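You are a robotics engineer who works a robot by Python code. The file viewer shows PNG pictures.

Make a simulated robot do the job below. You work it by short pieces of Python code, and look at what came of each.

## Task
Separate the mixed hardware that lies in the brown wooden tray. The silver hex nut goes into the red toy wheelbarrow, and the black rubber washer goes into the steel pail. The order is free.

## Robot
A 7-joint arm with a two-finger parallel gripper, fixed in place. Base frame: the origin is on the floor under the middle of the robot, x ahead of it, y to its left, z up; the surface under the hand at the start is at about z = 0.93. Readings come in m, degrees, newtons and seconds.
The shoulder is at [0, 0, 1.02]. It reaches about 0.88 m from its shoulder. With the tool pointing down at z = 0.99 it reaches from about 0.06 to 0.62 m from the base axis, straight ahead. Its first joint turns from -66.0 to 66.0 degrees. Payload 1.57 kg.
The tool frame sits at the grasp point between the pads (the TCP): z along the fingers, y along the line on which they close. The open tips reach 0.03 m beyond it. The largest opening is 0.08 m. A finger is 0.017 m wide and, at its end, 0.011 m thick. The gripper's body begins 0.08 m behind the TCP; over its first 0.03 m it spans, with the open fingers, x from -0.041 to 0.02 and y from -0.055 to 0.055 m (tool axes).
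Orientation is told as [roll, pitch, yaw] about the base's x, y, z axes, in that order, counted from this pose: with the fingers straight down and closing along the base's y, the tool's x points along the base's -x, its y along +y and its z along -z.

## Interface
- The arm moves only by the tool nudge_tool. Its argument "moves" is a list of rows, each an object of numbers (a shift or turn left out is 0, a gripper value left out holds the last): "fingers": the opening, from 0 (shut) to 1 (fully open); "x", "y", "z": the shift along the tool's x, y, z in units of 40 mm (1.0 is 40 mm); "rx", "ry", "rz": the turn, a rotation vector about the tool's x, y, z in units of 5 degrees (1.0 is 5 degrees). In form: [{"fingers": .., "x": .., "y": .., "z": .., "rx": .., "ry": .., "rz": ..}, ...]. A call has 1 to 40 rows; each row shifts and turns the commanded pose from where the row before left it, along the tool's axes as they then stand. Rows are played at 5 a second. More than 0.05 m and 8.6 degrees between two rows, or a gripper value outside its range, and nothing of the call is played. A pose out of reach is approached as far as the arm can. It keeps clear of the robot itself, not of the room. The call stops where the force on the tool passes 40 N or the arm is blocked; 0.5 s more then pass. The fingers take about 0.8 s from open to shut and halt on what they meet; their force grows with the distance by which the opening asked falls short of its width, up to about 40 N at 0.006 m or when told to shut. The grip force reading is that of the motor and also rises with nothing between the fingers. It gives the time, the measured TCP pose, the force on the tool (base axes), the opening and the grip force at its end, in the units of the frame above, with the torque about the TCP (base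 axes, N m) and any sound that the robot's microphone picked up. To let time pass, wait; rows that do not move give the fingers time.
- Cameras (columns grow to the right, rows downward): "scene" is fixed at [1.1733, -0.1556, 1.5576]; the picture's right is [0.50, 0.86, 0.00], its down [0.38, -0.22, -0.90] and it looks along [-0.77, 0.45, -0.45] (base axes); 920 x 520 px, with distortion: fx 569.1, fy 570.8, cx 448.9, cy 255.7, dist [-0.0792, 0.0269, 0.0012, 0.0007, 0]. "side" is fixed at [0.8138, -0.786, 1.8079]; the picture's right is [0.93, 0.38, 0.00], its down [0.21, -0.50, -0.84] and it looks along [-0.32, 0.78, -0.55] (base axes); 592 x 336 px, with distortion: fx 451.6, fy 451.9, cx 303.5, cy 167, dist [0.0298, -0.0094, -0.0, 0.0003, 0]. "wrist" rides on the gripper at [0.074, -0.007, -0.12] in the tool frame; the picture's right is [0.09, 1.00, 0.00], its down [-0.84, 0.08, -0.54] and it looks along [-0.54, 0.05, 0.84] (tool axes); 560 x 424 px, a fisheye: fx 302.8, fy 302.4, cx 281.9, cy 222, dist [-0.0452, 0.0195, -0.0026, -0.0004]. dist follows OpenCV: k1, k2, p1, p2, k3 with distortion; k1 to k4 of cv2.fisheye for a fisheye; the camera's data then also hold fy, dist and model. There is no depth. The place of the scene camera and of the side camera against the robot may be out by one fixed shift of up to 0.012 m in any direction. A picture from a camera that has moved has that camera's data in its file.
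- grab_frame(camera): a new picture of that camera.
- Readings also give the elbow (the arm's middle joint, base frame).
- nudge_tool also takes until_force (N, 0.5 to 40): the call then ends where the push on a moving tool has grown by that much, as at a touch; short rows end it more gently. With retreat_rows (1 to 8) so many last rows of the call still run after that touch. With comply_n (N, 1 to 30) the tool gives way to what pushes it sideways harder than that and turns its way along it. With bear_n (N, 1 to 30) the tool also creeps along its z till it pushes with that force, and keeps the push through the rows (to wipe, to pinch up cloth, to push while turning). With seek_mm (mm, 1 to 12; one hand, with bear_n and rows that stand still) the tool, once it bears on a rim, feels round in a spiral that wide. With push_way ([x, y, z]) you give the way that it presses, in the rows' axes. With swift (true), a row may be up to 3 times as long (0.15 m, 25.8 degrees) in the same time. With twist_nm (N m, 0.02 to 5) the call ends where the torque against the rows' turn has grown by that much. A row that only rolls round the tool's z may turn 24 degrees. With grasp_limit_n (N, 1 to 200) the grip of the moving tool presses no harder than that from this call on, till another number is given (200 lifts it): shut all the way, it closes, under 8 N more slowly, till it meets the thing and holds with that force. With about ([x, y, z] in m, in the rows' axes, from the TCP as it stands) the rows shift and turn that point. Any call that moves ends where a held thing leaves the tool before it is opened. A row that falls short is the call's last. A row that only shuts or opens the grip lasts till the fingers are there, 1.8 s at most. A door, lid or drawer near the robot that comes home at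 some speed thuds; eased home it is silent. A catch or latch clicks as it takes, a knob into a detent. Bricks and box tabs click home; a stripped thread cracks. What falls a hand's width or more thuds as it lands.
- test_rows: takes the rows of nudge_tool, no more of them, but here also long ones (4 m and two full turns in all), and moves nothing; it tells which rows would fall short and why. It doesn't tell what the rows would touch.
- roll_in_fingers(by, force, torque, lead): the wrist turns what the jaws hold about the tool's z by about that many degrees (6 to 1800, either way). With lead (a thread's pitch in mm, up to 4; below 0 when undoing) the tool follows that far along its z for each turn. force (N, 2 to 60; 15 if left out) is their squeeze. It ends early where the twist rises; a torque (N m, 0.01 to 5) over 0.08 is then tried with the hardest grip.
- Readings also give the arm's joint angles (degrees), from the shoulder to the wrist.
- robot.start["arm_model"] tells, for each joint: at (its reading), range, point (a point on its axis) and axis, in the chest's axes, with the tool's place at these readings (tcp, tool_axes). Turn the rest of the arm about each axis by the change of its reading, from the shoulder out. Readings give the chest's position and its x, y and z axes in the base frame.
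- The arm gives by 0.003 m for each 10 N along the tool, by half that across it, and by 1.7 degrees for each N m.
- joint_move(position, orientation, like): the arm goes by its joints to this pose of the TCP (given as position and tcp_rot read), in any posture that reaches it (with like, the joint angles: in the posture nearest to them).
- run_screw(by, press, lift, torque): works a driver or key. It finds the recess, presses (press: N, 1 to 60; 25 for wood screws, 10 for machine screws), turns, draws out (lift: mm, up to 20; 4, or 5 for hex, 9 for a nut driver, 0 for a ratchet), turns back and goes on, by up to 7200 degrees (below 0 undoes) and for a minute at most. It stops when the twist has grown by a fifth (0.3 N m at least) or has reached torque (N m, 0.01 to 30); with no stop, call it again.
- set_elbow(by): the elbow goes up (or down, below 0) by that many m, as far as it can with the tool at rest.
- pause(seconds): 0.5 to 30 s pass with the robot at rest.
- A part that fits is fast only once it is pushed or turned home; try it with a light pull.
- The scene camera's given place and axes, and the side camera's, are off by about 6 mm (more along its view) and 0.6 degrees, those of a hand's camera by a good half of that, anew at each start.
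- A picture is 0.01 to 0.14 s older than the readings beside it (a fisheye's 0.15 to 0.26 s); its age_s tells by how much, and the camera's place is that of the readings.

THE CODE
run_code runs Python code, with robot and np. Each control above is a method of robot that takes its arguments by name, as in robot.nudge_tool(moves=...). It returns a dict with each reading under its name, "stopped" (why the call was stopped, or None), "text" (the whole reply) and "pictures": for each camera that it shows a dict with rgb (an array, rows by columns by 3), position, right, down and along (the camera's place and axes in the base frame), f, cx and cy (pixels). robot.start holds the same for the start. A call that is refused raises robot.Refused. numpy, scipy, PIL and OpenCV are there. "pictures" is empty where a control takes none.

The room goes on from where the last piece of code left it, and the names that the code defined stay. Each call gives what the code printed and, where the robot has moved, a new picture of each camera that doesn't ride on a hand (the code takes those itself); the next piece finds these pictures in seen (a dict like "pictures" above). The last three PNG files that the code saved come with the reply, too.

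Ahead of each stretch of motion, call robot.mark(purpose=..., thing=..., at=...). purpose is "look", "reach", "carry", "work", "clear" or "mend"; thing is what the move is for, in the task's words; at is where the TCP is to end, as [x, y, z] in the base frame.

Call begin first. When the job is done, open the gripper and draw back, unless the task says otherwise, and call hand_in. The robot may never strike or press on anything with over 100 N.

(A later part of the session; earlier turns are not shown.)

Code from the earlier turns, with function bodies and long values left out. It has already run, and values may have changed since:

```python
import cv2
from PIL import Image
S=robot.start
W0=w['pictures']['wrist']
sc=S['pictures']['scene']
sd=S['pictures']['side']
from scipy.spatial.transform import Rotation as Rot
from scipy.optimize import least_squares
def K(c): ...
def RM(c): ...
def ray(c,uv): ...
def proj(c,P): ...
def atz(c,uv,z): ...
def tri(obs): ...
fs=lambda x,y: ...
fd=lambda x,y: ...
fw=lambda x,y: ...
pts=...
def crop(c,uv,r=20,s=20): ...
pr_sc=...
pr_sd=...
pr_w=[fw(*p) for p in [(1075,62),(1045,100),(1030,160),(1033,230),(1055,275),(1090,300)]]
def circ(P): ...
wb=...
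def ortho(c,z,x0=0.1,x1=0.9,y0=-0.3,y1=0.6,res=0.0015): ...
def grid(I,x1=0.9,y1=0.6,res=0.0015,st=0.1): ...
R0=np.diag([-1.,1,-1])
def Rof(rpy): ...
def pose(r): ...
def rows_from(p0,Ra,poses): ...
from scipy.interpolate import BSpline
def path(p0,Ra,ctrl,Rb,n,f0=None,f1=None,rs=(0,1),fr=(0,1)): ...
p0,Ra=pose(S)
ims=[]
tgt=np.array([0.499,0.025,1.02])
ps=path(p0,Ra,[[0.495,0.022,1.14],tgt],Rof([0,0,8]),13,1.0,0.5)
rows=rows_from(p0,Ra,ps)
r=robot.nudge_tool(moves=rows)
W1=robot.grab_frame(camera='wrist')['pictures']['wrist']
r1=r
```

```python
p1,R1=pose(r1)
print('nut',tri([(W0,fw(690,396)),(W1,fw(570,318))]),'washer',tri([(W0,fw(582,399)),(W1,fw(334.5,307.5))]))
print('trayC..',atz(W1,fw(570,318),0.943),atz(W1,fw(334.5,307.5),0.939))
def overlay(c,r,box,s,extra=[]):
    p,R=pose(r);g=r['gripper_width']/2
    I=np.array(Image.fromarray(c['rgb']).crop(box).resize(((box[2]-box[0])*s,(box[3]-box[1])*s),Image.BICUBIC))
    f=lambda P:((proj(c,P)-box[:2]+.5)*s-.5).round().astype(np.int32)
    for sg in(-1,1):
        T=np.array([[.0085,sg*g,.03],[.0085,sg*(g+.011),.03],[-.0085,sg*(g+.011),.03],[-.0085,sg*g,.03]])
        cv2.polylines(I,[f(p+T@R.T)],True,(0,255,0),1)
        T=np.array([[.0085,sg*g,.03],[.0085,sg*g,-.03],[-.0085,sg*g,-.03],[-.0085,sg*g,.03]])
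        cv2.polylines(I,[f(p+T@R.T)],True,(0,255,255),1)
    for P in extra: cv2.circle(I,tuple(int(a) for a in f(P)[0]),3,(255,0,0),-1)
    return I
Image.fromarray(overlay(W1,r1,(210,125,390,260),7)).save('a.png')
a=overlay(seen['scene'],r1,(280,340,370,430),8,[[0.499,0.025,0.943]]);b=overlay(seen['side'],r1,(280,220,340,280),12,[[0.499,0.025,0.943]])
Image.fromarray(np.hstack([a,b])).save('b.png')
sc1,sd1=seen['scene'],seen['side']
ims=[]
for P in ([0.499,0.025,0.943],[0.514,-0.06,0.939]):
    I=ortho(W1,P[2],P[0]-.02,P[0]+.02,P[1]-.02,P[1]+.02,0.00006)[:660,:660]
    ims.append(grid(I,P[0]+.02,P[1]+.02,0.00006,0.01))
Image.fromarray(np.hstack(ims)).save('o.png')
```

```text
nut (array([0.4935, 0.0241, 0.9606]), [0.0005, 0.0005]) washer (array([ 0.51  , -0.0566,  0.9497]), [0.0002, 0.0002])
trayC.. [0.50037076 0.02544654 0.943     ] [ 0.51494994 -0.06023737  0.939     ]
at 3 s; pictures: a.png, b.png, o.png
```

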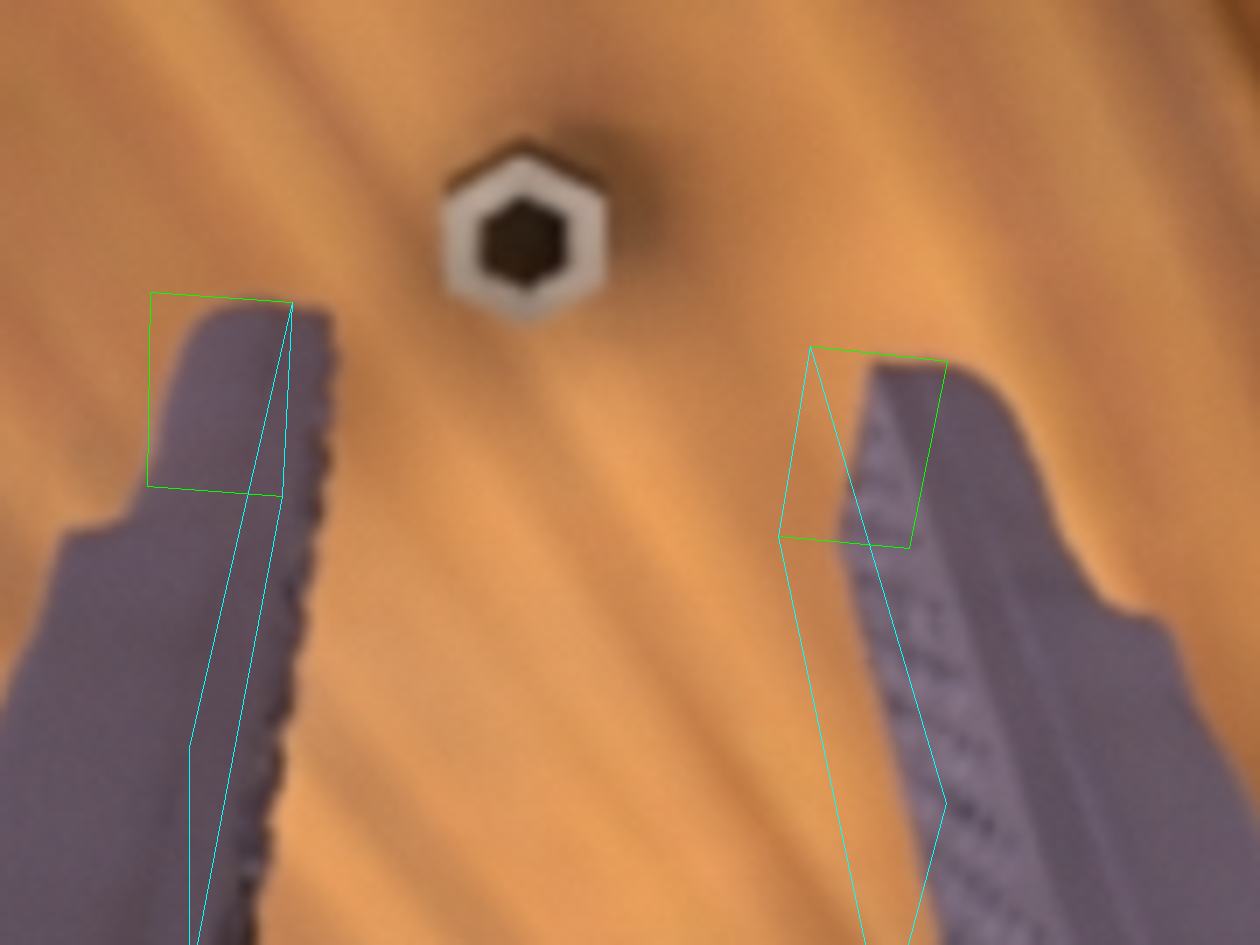

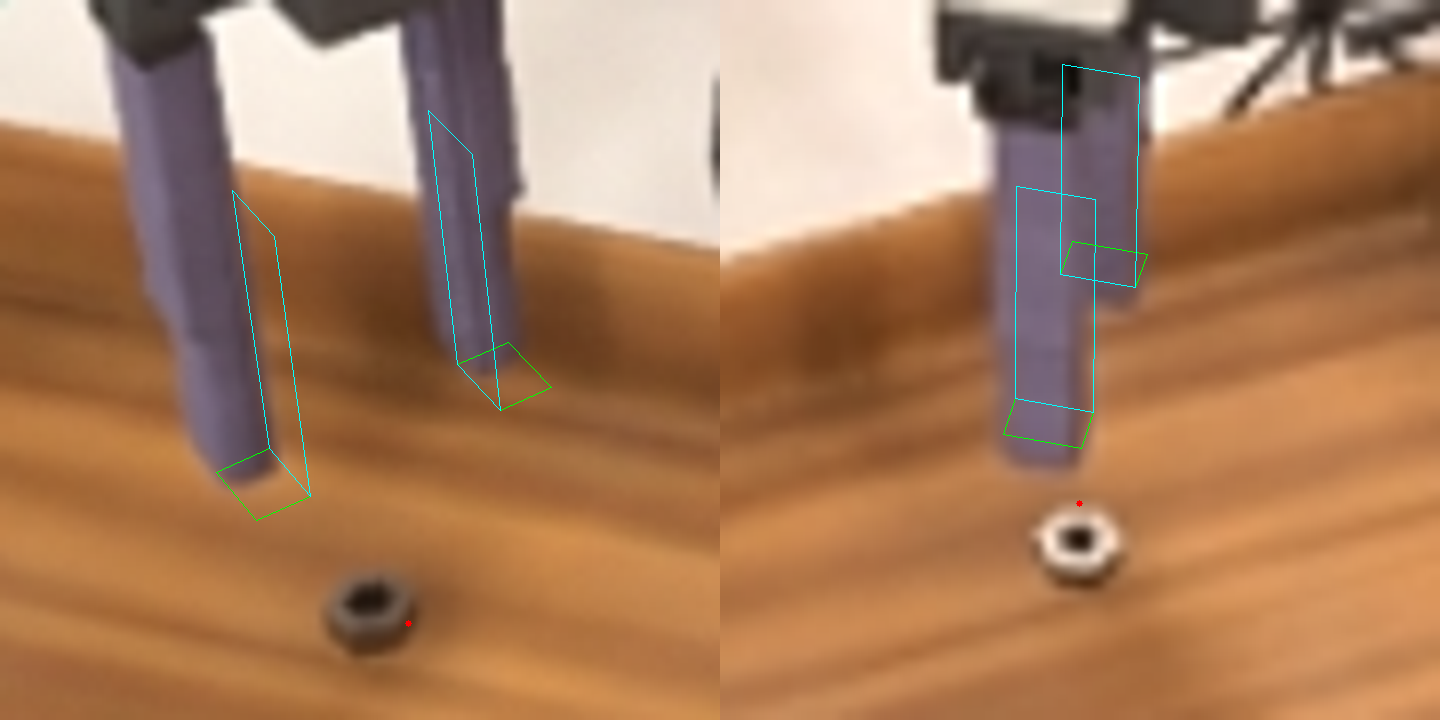

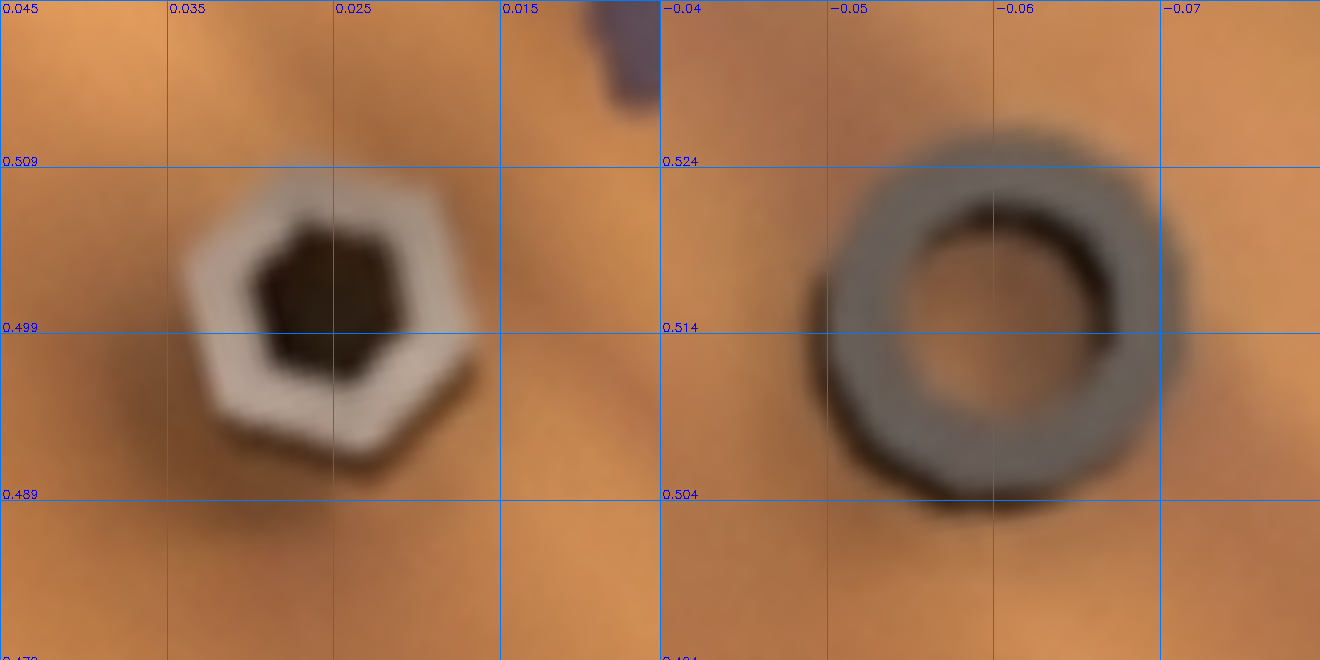

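```python
fa=lambda x,y:(210+(x+.5)/7-.5,125+(y+.5)/7-.5)
fb1=lambda x,y:(280+(x+.5)/8-.5,340+(y+.5)/8-.5)
fb2=lambda x,y:(280+(x-720+.5)/12-.5,220+(y+.5)/12-.5)
def fz(k,i,x,y):
    u=pts[k][i];return (round(u[0])-12+(x%480+.5)/20-.5,round(u[1])-12+(y%480+.5)/20-.5)
def corr(c,x):
    R=RM(c);d=dict(c);d['position']=c['position']+R@x[:3];R2=R@Rot.from_rotvec(x[3:6]).as_matrix()
    d['right'],d['down'],d['along']=R2.T;return d
def tp(r,v):
    p,R=pose(r);return p+R@np.array(v)
names=['nut','washer','trayA','trayB','trayC','trayD','leg','handle','hub']
obs=[(0,sc,'nut',fb1(367,599),.3),(1,sd,'nut',fb2(1079,538),.3),(2,W0,'nut',fz('nut',2,1207,248),.3),(2,W1,'nut',fa(524,241),.3),
(0,sc,'washer',fz('washer',0,238,710),.4),(1,sd,'washer',fz('washer',1,728,712),.4),(2,W0,'washer',fz('washer',2,1203,745),.4),(2,W1,'washer',tuple(proj(W1,[0.534-308*.00006,-0.04-(1008-660)*.00006,0.939])[0]),.3)]
for k in ['trayA','trayB','trayC','trayD','leg']:
    for i,c in enumerate([sc,sd,W0]):
        if pts[k][i]: obs.append((i,c,k,pts[k][i],2.))
for k in ['handle','hub']:
    for i,c in enumerate([sc,sd]): obs.append((i,c,k,wb[k][i],1.))
g=0.0201
known=[(2,W1,tp(r1,[.008,-g,.03]),fa(335,310),1.2),(2,W1,tp(r1,[.008,g,.03]),fa(872,360),1.2),(2,W1,tp(r1,[-.008,g,.03]),fa(838,540),1.2),
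(2,W0,tp(S,[.008,-.04,.03]),fw(441,334),1.5),(2,W0,tp(S,[.008,.04,.03]),fw(738,362),1.5),(2,W0,tp(S,[-.008,.04,.03]),fw(727,411),1.5),
(0,sc,tp(r1,[-.008,-g-.004,.03]),fb1(250,480),1.),(0,sc,tp(r1,[-.008,g+.004,.03]),fb1(495,368),1.),
(1,sd,tp(r1,[0,-g-.008,.03]),fb2(1042,470),1.)]
def unpack(x): return x[:18].reshape(3,6),dict(zip(names,x[18:].reshape(-1,3)))
def res(x):
    C,P=unpack(x);o=[]
    for i,c,k,uv,s in obs: o+=list((proj(corr(c,C[i]),P[k])[0]-uv)/s)
    for i,c,Q,uv,s in known: o+=list((proj(corr(c,C[i]),Q)[0]-uv)/s)
    for i,(a,b) in enumerate([(.008,.5),(.008,.5),(.003,.3)]): o+=list(C[i,:3]/a)+list(C[i,3:]/np.radians(b))
    return np.array(o)
x0=np.r_[np.zeros(18),np.concatenate([tri([(c,uv) for i,c,k,uv,s in obs if k==n])[0] for n in names])]
sol=least_squares(res,x0,x_scale=0.005);C,PP=unpack(sol.x)
print(sol.cost,C.round(4));sg=np.sqrt(np.diag(np.linalg.inv(sol.jac.T@sol.jac)))[18:].reshape(-1,3)
for n,s in zip(names,sg): print(n,PP[n].round(4),s.round(4))
print(sol.fun.round(1))
```

```text
25.01746000971382 [[ 0.0037  0.0019  0.0044 -0.0048 -0.0012 -0.0019]
 [ 0.0021 -0.0025  0.0033  0.0021 -0.0008  0.0025]
 [-0.0037 -0.0008  0.0048  0.0009 -0.0084  0.0009]]
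nut [0.501  0.02   0.9455] [0.0005 0.0004 0.0011]
washer [ 0.5153 -0.0638  0.9411] [0.0007 0.0007 0.0011]
trayA [ 0.3164 -0.0569  0.9755] [0.0025 0.0021 0.0041]
trayB [0.537  0.1637 0.9792] [0.007  0.0056 0.0075]
trayC [7.00e-01 6.00e-04 9.75e-01] [0.0027 0.0023 0.0033]
trayD [ 0.4778 -0.219   0.9733] [0.0026 0.0021 0.0032]
leg [0.7502 0.2932 0.9423] [0.0061 0.0085 0.01  ]
handle [0.8576 0.3791 1.088 ] [0.0039 0.0087 0.0069]
hub [0.5107 0.1526 0.995 ] [0.0038 0.003  0.004 ]
[-0.9  0.2 -0.6  0.3 -0.2 -0.3  0.5  0.4  0.1 -0.   0.7 -0.2 -0.2  0.2
 -0.  -0.2 -0.5  0.1  0.1  0.   0.4  0.  -0.1  0.3 -0.1 -0.5 -0.1 -0.1
  0.   0.6  0.4  0.2  0.4  0.1  0.3 -0.3 -0.7 -0.2  0.  -0.   0.   0.
  0.  -0.1  0.   0.3  0.  -0.1  0.   0.1  1.9 -0.1  1.4 -0.5  1.4 -0.1
 -2.5  0.4 -2.7 -0.4 -2.9  0.1  2.2 -0.8  0.3  0.4  0.  -1.   0.5  0.2
  0.5 -0.5 -0.1 -0.2  0.3 -0.3  0.4  0.2 -0.1  0.3 -1.2 -0.3  1.6  0.2
 -1.6  0.2]
at 3 s; pictures: none, as the robot has not moved
```

```python
tgt=np.array([0.501,0.0203,0.9685])
robot.mark(purpose='reach',thing='silver hex nut',at=tgt.tolist())
ps=path(p1,R1,[[0.501,0.0203,0.995],tgt],Rof([0,0,14.5]),7,0.5,0.4)
r=robot.nudge_tool(moves=rows_from(p1,R1,ps),until_force=4);print(r['text']);r2=r
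W2=robot.grab_frame(camera='wrist')['pictures']['wrist']
Image.fromarray(overlay(corr(W2,C[2]),r2,(210,125,390,260),6,[PP['nut']])).save('a.png')
```

```text
t: 5.9
position: [0.5012, 0.0188, 0.9679]
tcp_rot: [-0.1, 0.2, 14.3]
contact_force: [-0.9, 0.5, -0.8]
moment: [-0.01, -0.03, -0.01]
gripper_width: 0.0312
finger_force: 0.1
joint angles: [-2.3, 27.3, 16.0, 74.4, -0.1, 62.5, -11.9]
elbow: [0.2306, 0.0071, 1.3011]
joints allow a turn about the tool's z of: [180.0, -160.0]
chest position: [-0.0, 0.0004, 1.0198]
chest axes: [[1.0, 0.0, 0.0], [0.0, 1.0, 0.0], [0.0, 0.0, 1.0]]
at 6 s; pictures: scene, side, a.png
```

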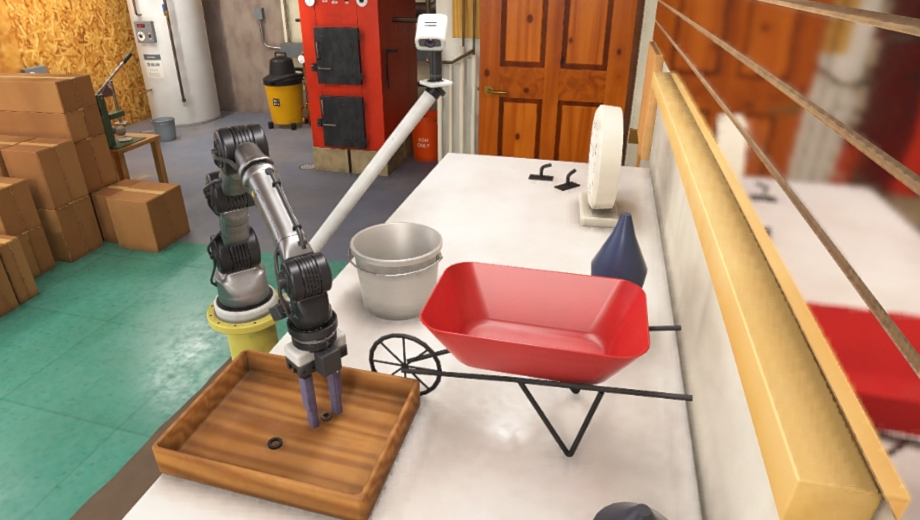

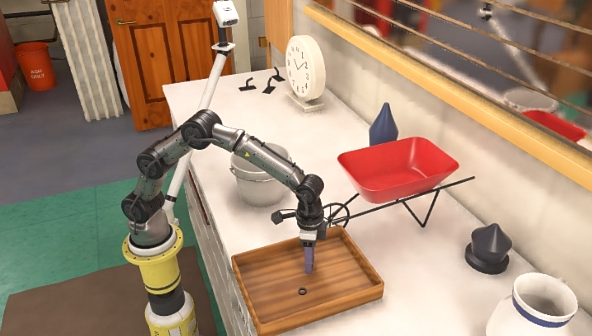

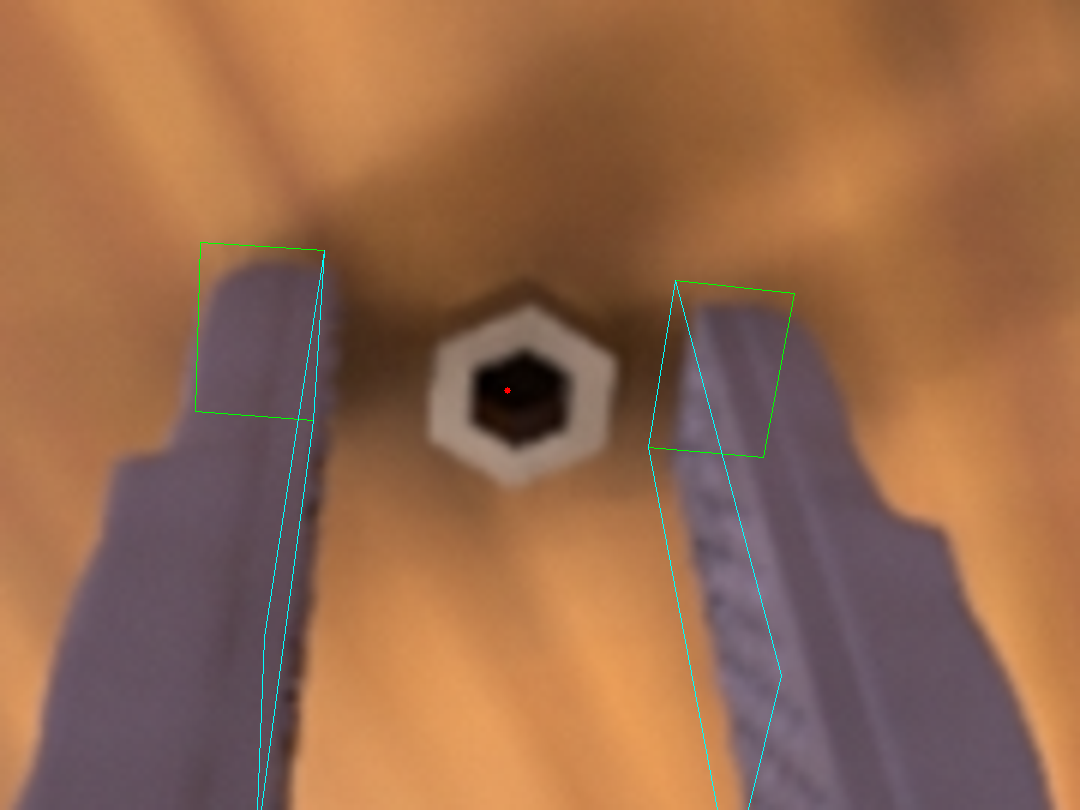

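```python
sc2,sd2=seen['scene'],seen['side']
a=overlay(corr(sc2,C[0]),r2,(295,385,355,445),14,[PP['nut']])
Image.fromarray(a).save('b.png')
print(tri([(corr(W1,C[2]),fa(524,241)),(corr(W2,C[2]),(210+522.5/6-.5,125+397.5/6-.5))]))
p2,R2=pose(r2)
Rw=Rof([0,-27,23])
tip=np.array([0.612,0.258,1.135]);tg=tip-0.03*Rw[:,2]
ps=path(p2,R2,[p2+[0,0,0.10],[0.49,0.05,1.21],[0.545,0.2,1.225],tg],Rw,20,rs=(0.08,0.75))
for q,R,f in ps: print(q.round(3),(q+0.03*R[:,2]).round(3))
rows_wb=rows_from(p2,R2,ps)
print(robot.test_rows(moves=rows_wb)['text'],max(np.linalg.norm([a['x'],a['y'],a['z']]) for a in rows_wb))
```

```text
(array([0.497 , 0.0192, 0.9552]), [0.0004, 0.0004])
[0.501 0.019 0.974] [0.501 0.019 0.944]
[0.501 0.019 0.985] [0.501 0.019 0.955]
[0.501 0.019 1.   ] [0.501 0.019 0.97 ]
[0.501 0.02  1.02 ] [0.501 0.02  0.99 ]
[0.5   0.021 1.044] [0.502 0.022 1.014]
[0.499 0.024 1.072] [0.502 0.025 1.042]
[0.498 0.028 1.102] [0.502 0.029 1.072]
[0.496 0.033 1.134] [0.501 0.035 1.105]
[0.495 0.044 1.166] [0.501 0.046 1.137]
[0.498 0.065 1.194] [0.506 0.068 1.165]
[0.507 0.094 1.211] [0.516 0.098 1.183]
[0.518 0.125 1.218] [0.528 0.13  1.19 ]
[0.53  0.155 1.218] [0.542 0.16  1.19 ]
[0.544 0.182 1.212] [0.557 0.187 1.185]
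[0.558 0.204 1.203] [0.57  0.209 1.176]
[0.571 0.221 1.192] [0.583 0.226 1.165]
[0.582 0.234 1.181] [0.594 0.239 1.155]
[0.59  0.243 1.172] [0.603 0.249 1.146]
[0.596 0.249 1.166] [0.609 0.255 1.139]
[0.599 0.253 1.162] [0.612 0.258 1.135]
every row is in reach 0.8686374565392814
at 6 s; pictures: scene, side, b.png
```

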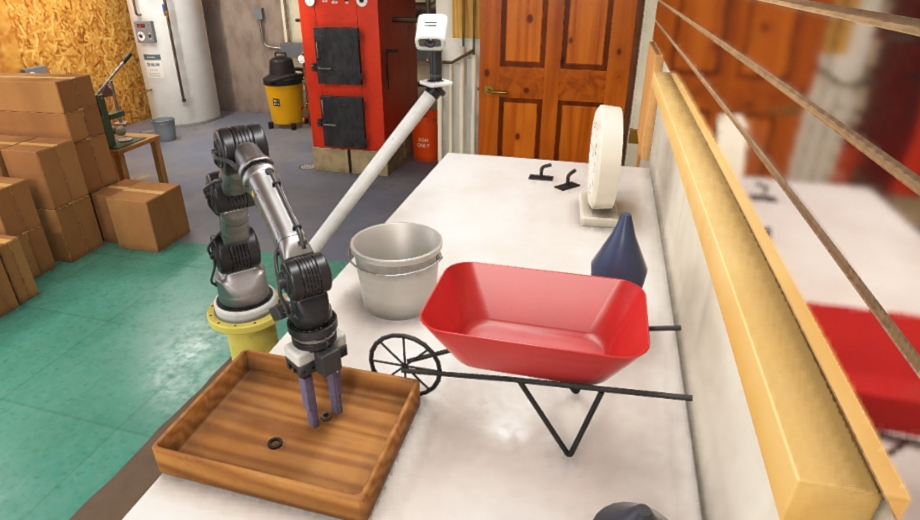

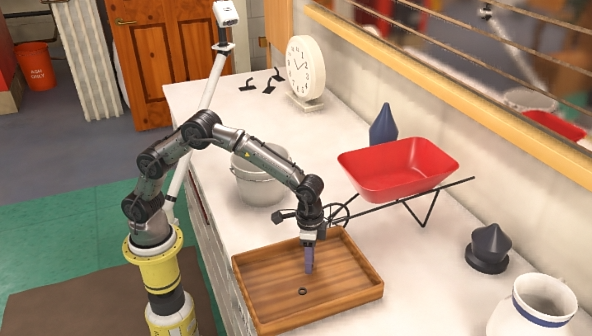

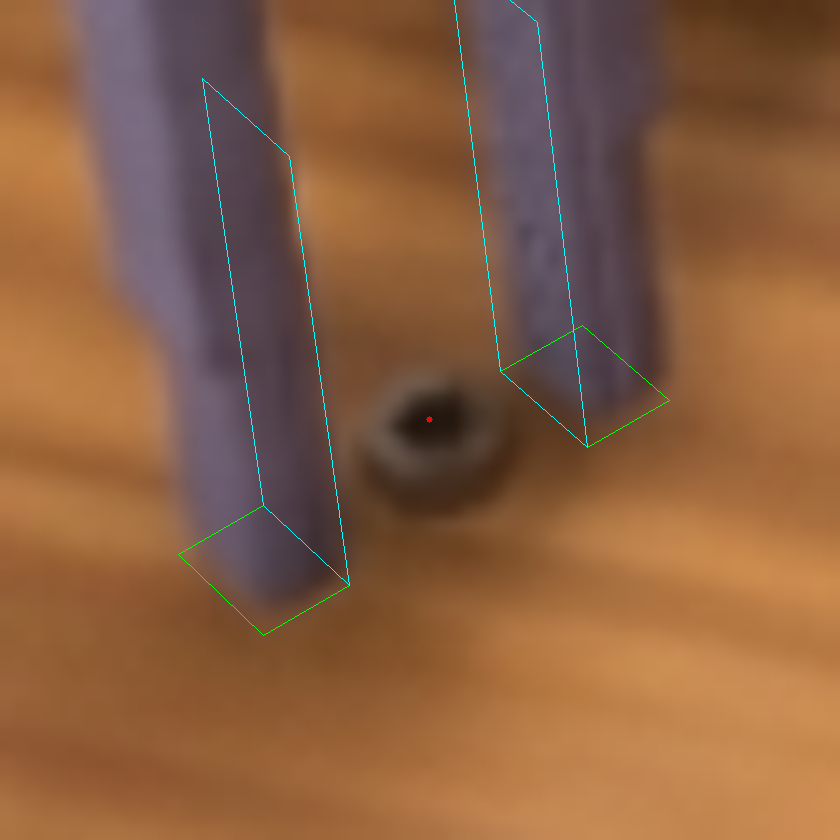

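```python
r=robot.nudge_tool(moves=[dict(fingers=0)],grasp_limit_n=20);print(r['text']);r3=r
W3=robot.grab_frame(camera='wrist')['pictures']['wrist']
Image.fromarray(W3['rgb']).crop((210,125,390,260)).resize((900,675),Image.BICUBIC).save('a.png')
```

```text
t: 6.9
position: [0.5013, 0.0188, 0.9679]
tcp_rot: [-0.1, 0.2, 14.3]
contact_force: [0.2, 0.4, 0.0]
mean force: [0.06, -0.07, -0.07]
moment: [-0.01, 0.02, 0.01]
gripper_width: 0.0169
finger_force: 18.4
joint angles: [-2.3, 27.2, 16.0, 74.4, -0.1, 62.5, -11.9]
elbow: [0.2306, 0.0071, 1.3011]
joints allow a turn about the tool's z of: [180.0, -160.0]
chest position: [-0.0, 0.0004, 1.0198]
chest axes: [[1.0, 0.0, 0.0], [0.0, 1.0, 0.0], [0.0, 0.0, 1.0]]
at 7 s; pictures: scene, side, a.png
```

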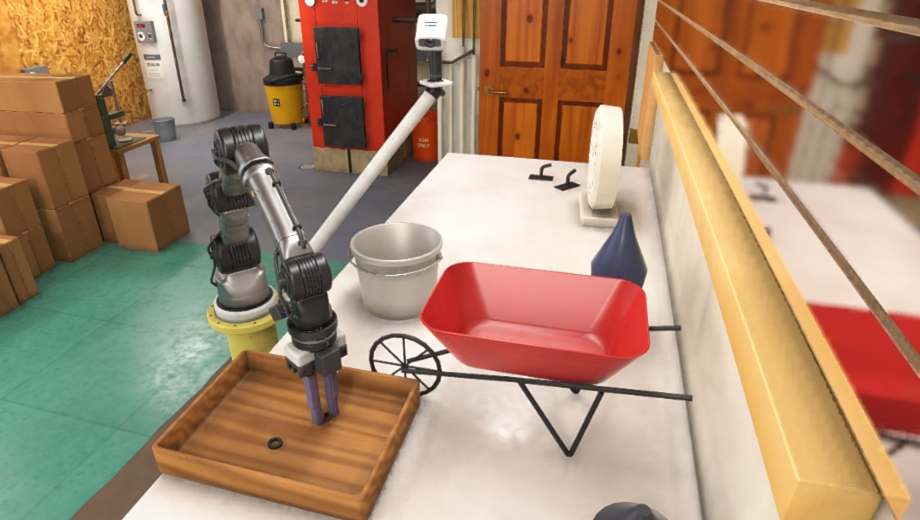

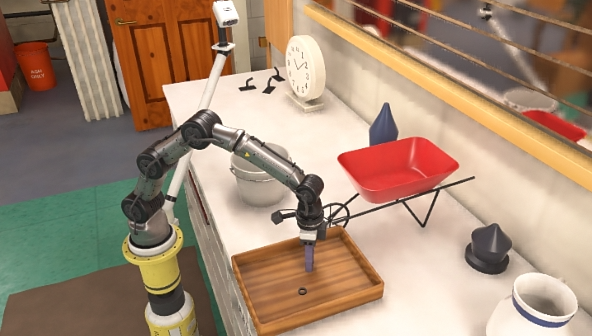

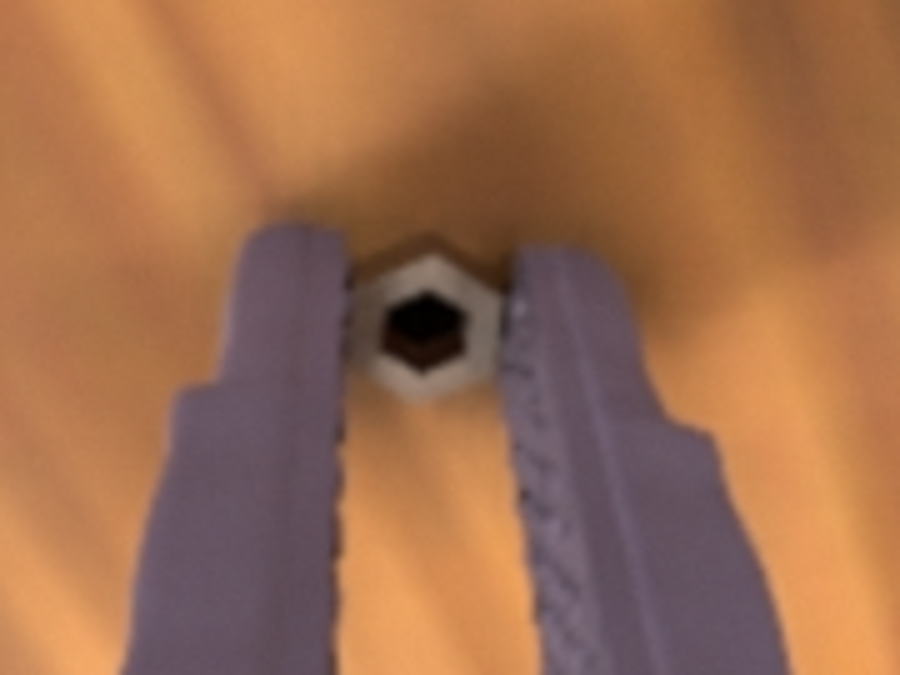

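```python
robot.mark(purpose='carry',thing='silver hex nut',at=[0.615,0.265,1.11])
r=robot.nudge_tool(moves=rows_wb);print(r['text']);r4=r
W4=robot.grab_frame(camera='wrist')['pictures']['wrist']
Image.fromarray(W4['rgb']).resize((1120,848),Image.LANCZOS).save('w.png')
sc4=robot.grab_frame(camera='scene')['pictures']['scene'];sd4=robot.grab_frame(camera='side')['pictures']['side']
Image.fromarray(sc4['rgb']).crop((360,100,700,400)).resize((1360,1200),Image.LANCZOS).save('sc.png')
Image.fromarray(sd4['rgb']).crop((290,60,490,240)).resize((1200,1080),Image.LANCZOS).save('sd.png')
```

```text
t: 11.4
position: [0.6009, 0.2528, 1.1644]
tcp_rot: [0.2, -27.4, 23.0]
contact_force: [0.0, -0.8, -0.4]
moment: [0.03, -0.04, 0.0]
gripper_width: 0.0169
finger_force: 18.4
joint angles: [-22.9, 43.0, -1.3, 36.7, 0.2, 74.2, -0.2]
elbow: [0.2523, 0.1047, 1.2764]
joints allow a turn about the tool's z of: [170.0, -170.0]
chest position: [-0.0, 0.0004, 1.0198]
chest axes: [[1.0, 0.0, 0.0], [0.0, 1.0, 0.0], [0.0, 0.0, 1.0]]
at 11 s; pictures: scene, side, w.png, sc.png, sd.png
```

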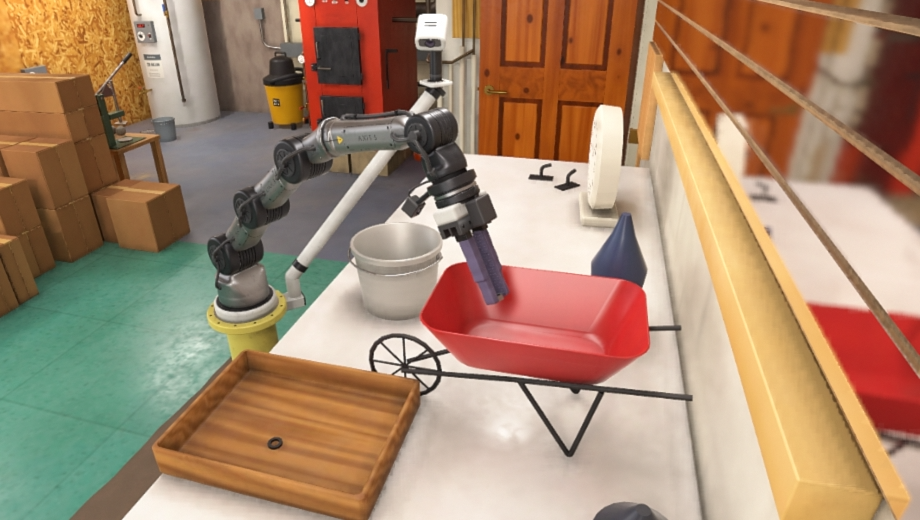

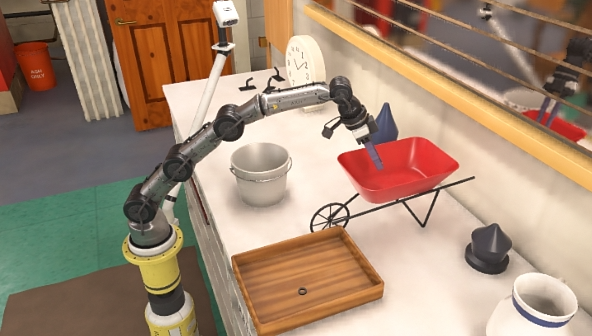

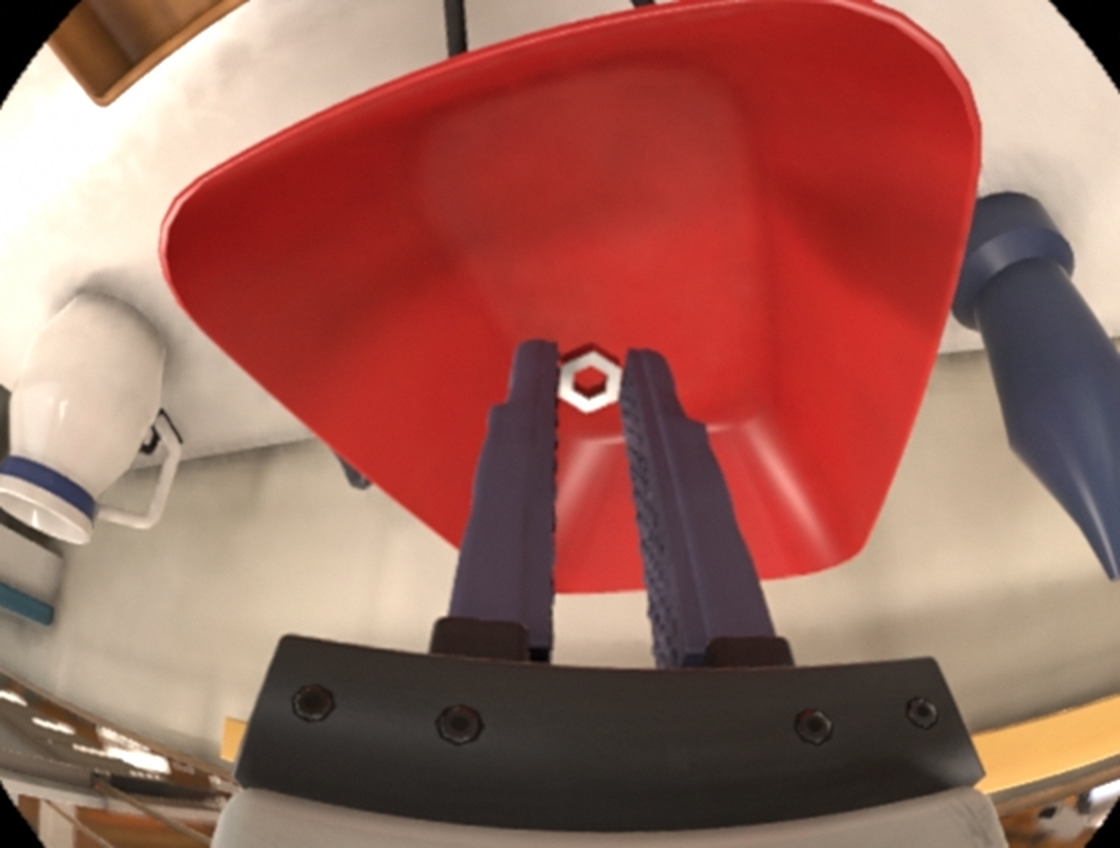

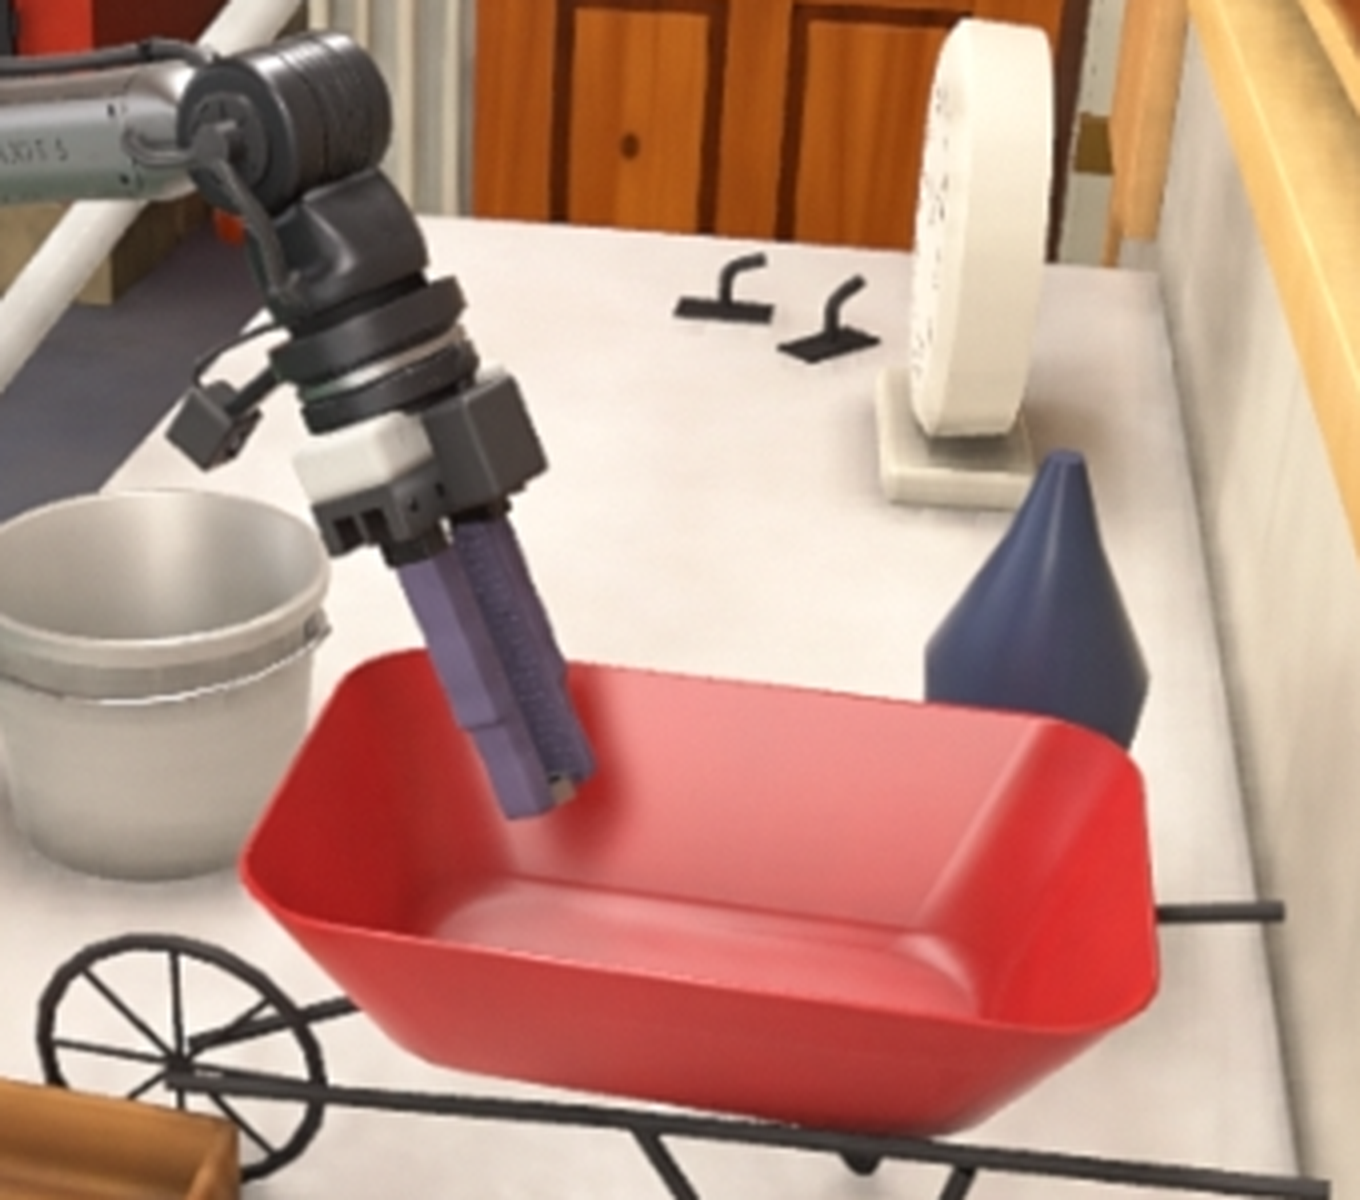

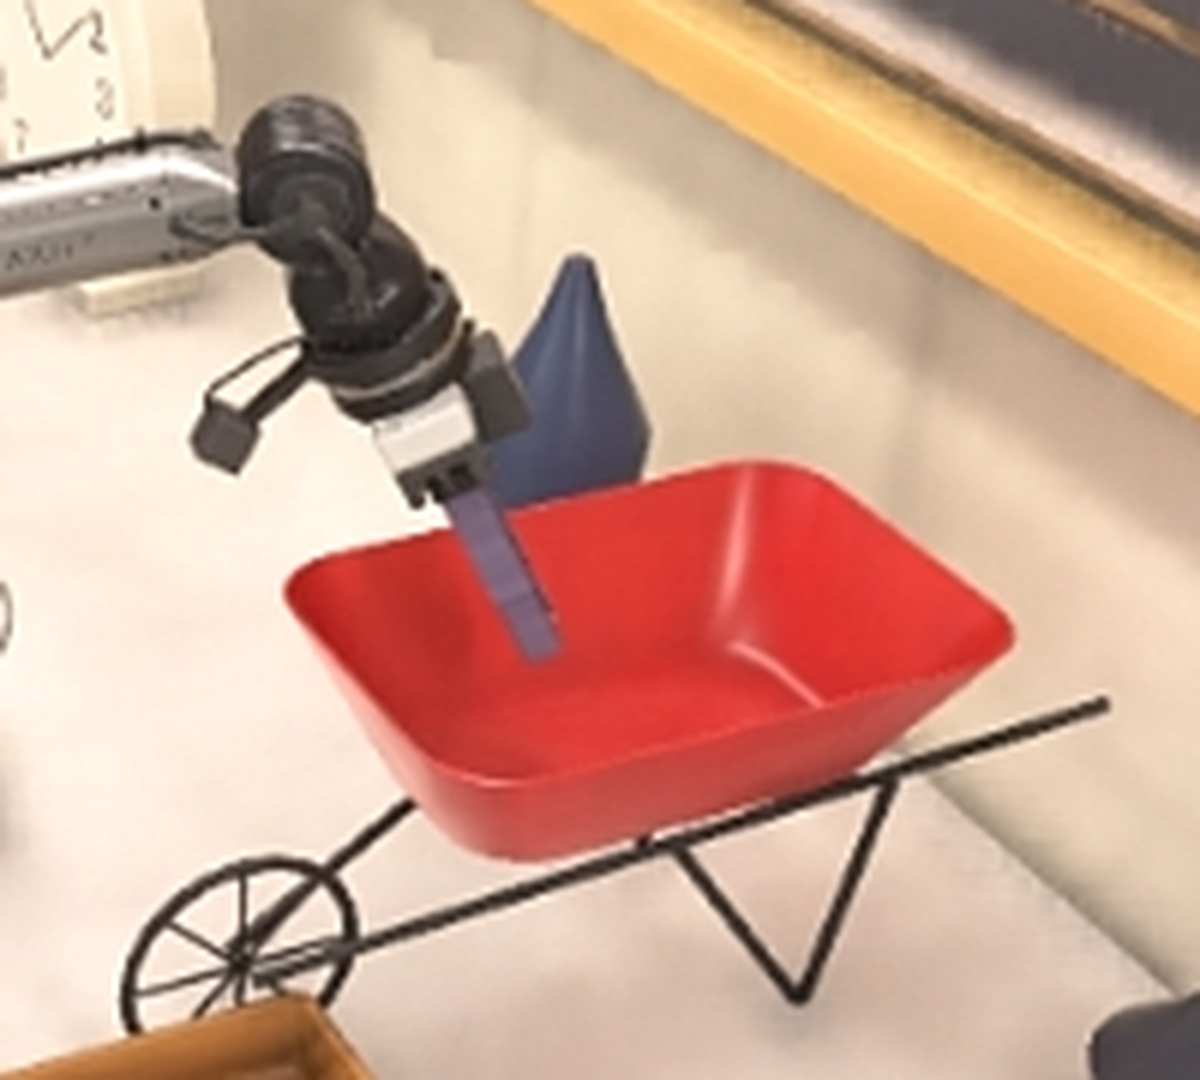

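```python
f4=lambda x,y:(360+(x+.5)/4-.5,100+(y+.5)/4-.5)
cs,cd,cw=corr(sc4,C[0]),corr(sd4,C[1]),corr(W4,C[2])
uvw=lambda P:np.round([(P[0]-.652+P[1]-.29)*.7071,(-(P[0]-.652)+P[1]-.29)*.7071],3)
for z in [1.05,1.06,1.07,1.08,1.09]:
    print(z,'scene',[uvw(atz(cs,f4(*p),z)) for p in [(530,877),(900,930)]],'wrist',[uvw(atz(cw,fw(*p),z)) for p in [(752,130),(772,380),(425,215),(500,330),(560,80)]],'outer near',[uvw(atz(cs,f4(*p),z)) for p in [(480,1070),(850,1125)]])
```

```text
1.05 scene [array([-0.074,  0.088]), array([0.073, 0.087])] wrist [array([-0.063,  0.066]), array([0.088, 0.065]), array([-0.057, -0.06 ]), array([ 0.017, -0.059]), array([-0.096,  0.008])] outer near [array([-0.067, -0.04 ]), array([ 0.063, -0.038])]
1.06 scene [array([-0.071,  0.072]), array([0.073, 0.072])] wrist [array([-0.069,  0.065]), array([0.074, 0.064]), array([-0.063, -0.055]), array([ 0.007, -0.053]), array([-0.101,  0.01 ])] outer near [array([-0.065, -0.053]), array([ 0.063, -0.05 ])]
1.07 scene [array([-0.069,  0.057]), array([0.073, 0.057])] wrist [array([-0.075,  0.063]), array([0.059, 0.062]), array([-0.07 , -0.049]), array([-0.004, -0.048]), array([-0.105,  0.012])] outer near [array([-0.062, -0.065]), array([ 0.063, -0.063])]
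1.08 scene [array([-0.066,  0.042]), array([0.072, 0.042])] wrist [array([-0.081,  0.062]), array([0.045, 0.061]), array([-0.076, -0.044]), array([-0.014, -0.042]), array([-0.109,  0.014])] outer near [array([-0.06 , -0.078]), array([ 0.062, -0.076])]
1.09 scene [array([-0.063,  0.027]), array([0.072, 0.026])] wrist [array([-0.088,  0.061]), array([0.031, 0.06 ]), array([-0.083, -0.038]), array([-0.025, -0.037]), array([-0.114,  0.015])] outer near [array([-0.057, -0.091]), array([ 0.062, -0.089])]
at 11 s; pictures: none, as the robot has not moved
```

```python
p4,R4=pose(r4)
Rw2=Rof([0,-25,23]);tg=np.array([0.622,0.268,1.074])-0.03*Rw2[:,2]
rows=rows_from(p4,R4,path(p4,R4,[tg],Rw2,7))
t=robot.test_rows(moves=rows)['text'];print(t)
if t.startswith('every'):
    robot.mark(purpose='carry',thing='silver hex nut',at=tg.round(4).tolist())
    r=robot.nudge_tool(moves=rows,until_force=3);print(r['text']);r5=r
    W5=robot.grab_frame(camera='wrist')['pictures']['wrist']
    Image.fromarray(W5['rgb']).resize((1120,848),Image.LANCZOS).save('w.png')
```

```text
every row is in reach
t: 14.5
position: [0.6091, 0.2644, 1.1016]
tcp_rot: [-0.3, -25.2, 23.2]
contact_force: [-1.8, -0.1, -0.8]
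moment: [-0.01, 0.01, 0.01]
gripper_width: 0.0169
finger_force: 18.0
joint angles: [-23.6, 43.3, 3.1, 41.5, -0.5, 67.1, 0.6]
elbow: [0.2569, 0.1139, 1.2628]
joints allow a turn about the tool's z of: [170.0, -170.0]
chest position: [-0.0, 0.0004, 1.0198]
chest axes: [[1.0, 0.0, 0.0], [0.0, 1.0, 0.0], [0.0, 0.0, 1.0]]
at 15 s; pictures: scene, side, w.png
```

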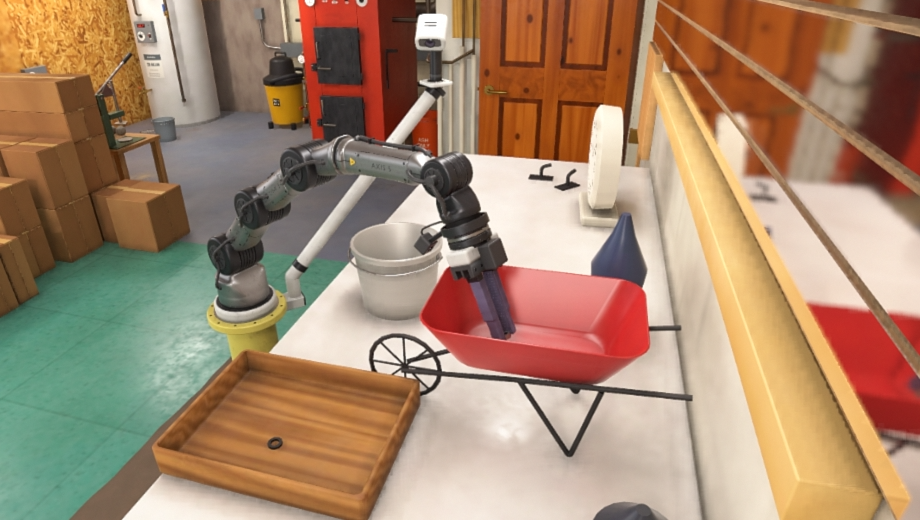

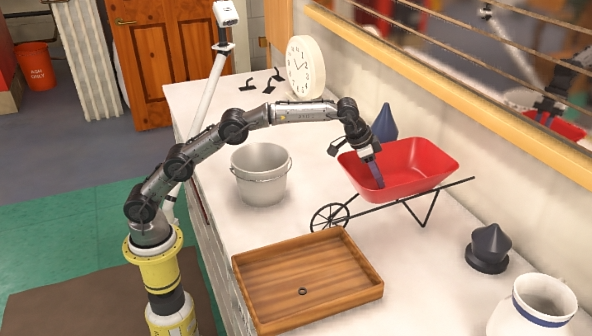

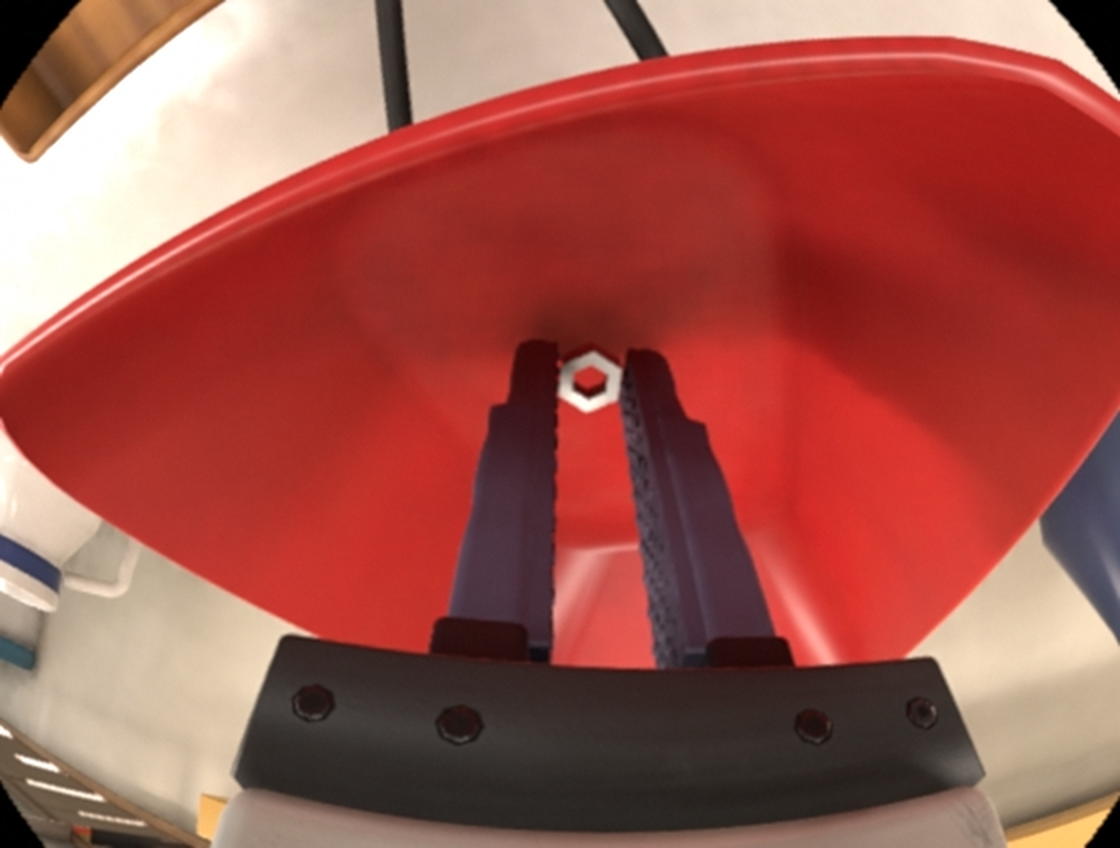

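```python
robot.mark(purpose='clear',thing='silver hex nut',at=list(r5['position']))
r=robot.nudge_tool(moves=[dict(fingers=0.48)]);print(r['text']);r6=r
W6=robot.grab_frame(camera='wrist')['pictures']['wrist']
Image.fromarray(W6['rgb']).resize((1120,848),Image.LANCZOS).save('w.png')
p6,R6=pose(r6)
tg=np.array([0.5153,-0.0635,0.985])
ps=path(p6,R6,[[0.585,0.24,1.21],[0.51,0.11,1.24],[0.512,-0.06,1.16],tg],Rof([0,0,0]),22,rs=(0.25,0.85))
for q,R,f in ps: print(q.round(3),(q+0.03*R[:,2]).round(3),uvw(q+0.03*R[:,2]))
rows_w=rows_from(p6,R6,ps)
print(robot.test_rows(moves=rows_w)['text'],max(np.linalg.norm([a['x'],a['y'],a['z']]) for a in rows_w))
```

```text
t: 15.1
position: [0.6092, 0.2642, 1.1019]
tcp_rot: [0.2, -24.9, 23.0]
contact_force: [-1.1, 0.0, -0.1]
mean force: [-0.12, 0.09, 0.18]
moment: [0.01, -0.01, -0.01]
gripper_width: 0.0381
finger_force: 0.1
joint angles: [-23.4, 43.7, 2.8, 41.0, 0.0, 67.7, 0.5]
elbow: [0.2568, 0.1146, 1.2573]
joints allow a turn about the tool's z of: [170.0, -170.0]
chest position: [-0.0, 0.0004, 1.0198]
chest axes: [[1.0, 0.0, 0.0], [0.0, 1.0, 0.0], [0.0, 0.0, 1.0]]
[0.608 0.263 1.108] [0.619 0.268 1.081] [-0.039  0.007]
[0.605 0.26  1.119] [0.617 0.265 1.092] [-0.043  0.007]
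[0.601 0.256 1.134] [0.613 0.261 1.107] [-0.049  0.007]
[0.595 0.249 1.153] [0.607 0.254 1.125] [-0.058  0.006]
[0.588 0.238 1.174] [0.599 0.243 1.147] [-0.07   0.004]
[0.577 0.223 1.196] [0.589 0.228 1.168] [-0.089  0.001]
[0.563 0.201 1.214] [0.575 0.206 1.187] [-0.114 -0.005]
[0.546 0.173 1.225] [0.557 0.177 1.198] [-0.147 -0.013]
[0.531 0.14  1.229] [0.54  0.144 1.201] [-0.183 -0.024]
[0.519 0.104 1.226] [0.528 0.107 1.197] [-0.218 -0.042]
[0.513 0.066 1.217] [0.52  0.069 1.188] [-0.25  -0.063]
[0.511 0.03  1.202] [0.517 0.032 1.173] [-0.278 -0.087]
[ 0.511 -0.002  1.182] [ 5.160e-01 -1.000e-03  1.153e+00] [-0.302 -0.109]
[ 0.512 -0.025  1.154] [ 0.515 -0.025  1.124] [-0.319 -0.126]
[ 0.513 -0.041  1.123] [ 0.515 -0.04   1.093] [-0.331 -0.137]
[ 0.513 -0.051  1.092] [ 0.514 -0.05   1.063] [-0.338 -0.143]
[ 0.514 -0.057  1.064] [ 0.514 -0.057  1.034] [-0.343 -0.147]
[ 0.514 -0.06   1.04 ] [ 0.514 -0.06   1.01 ] [-0.345 -0.15 ]
[ 0.515 -0.062  1.019] [ 0.515 -0.062  0.989] [-0.346 -0.152]
[ 0.515 -0.063  1.003] [ 0.515 -0.063  0.973] [-0.346 -0.153]
[ 0.515 -0.063  0.991] [ 0.515 -0.063  0.961] [-0.347 -0.153]
[ 0.515 -0.064  0.985] [ 0.515 -0.064  0.955] [-0.347 -0.153]
every row is in reach 0.9723314669250689
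at 15 s; pictures: scene, side, w.png
```

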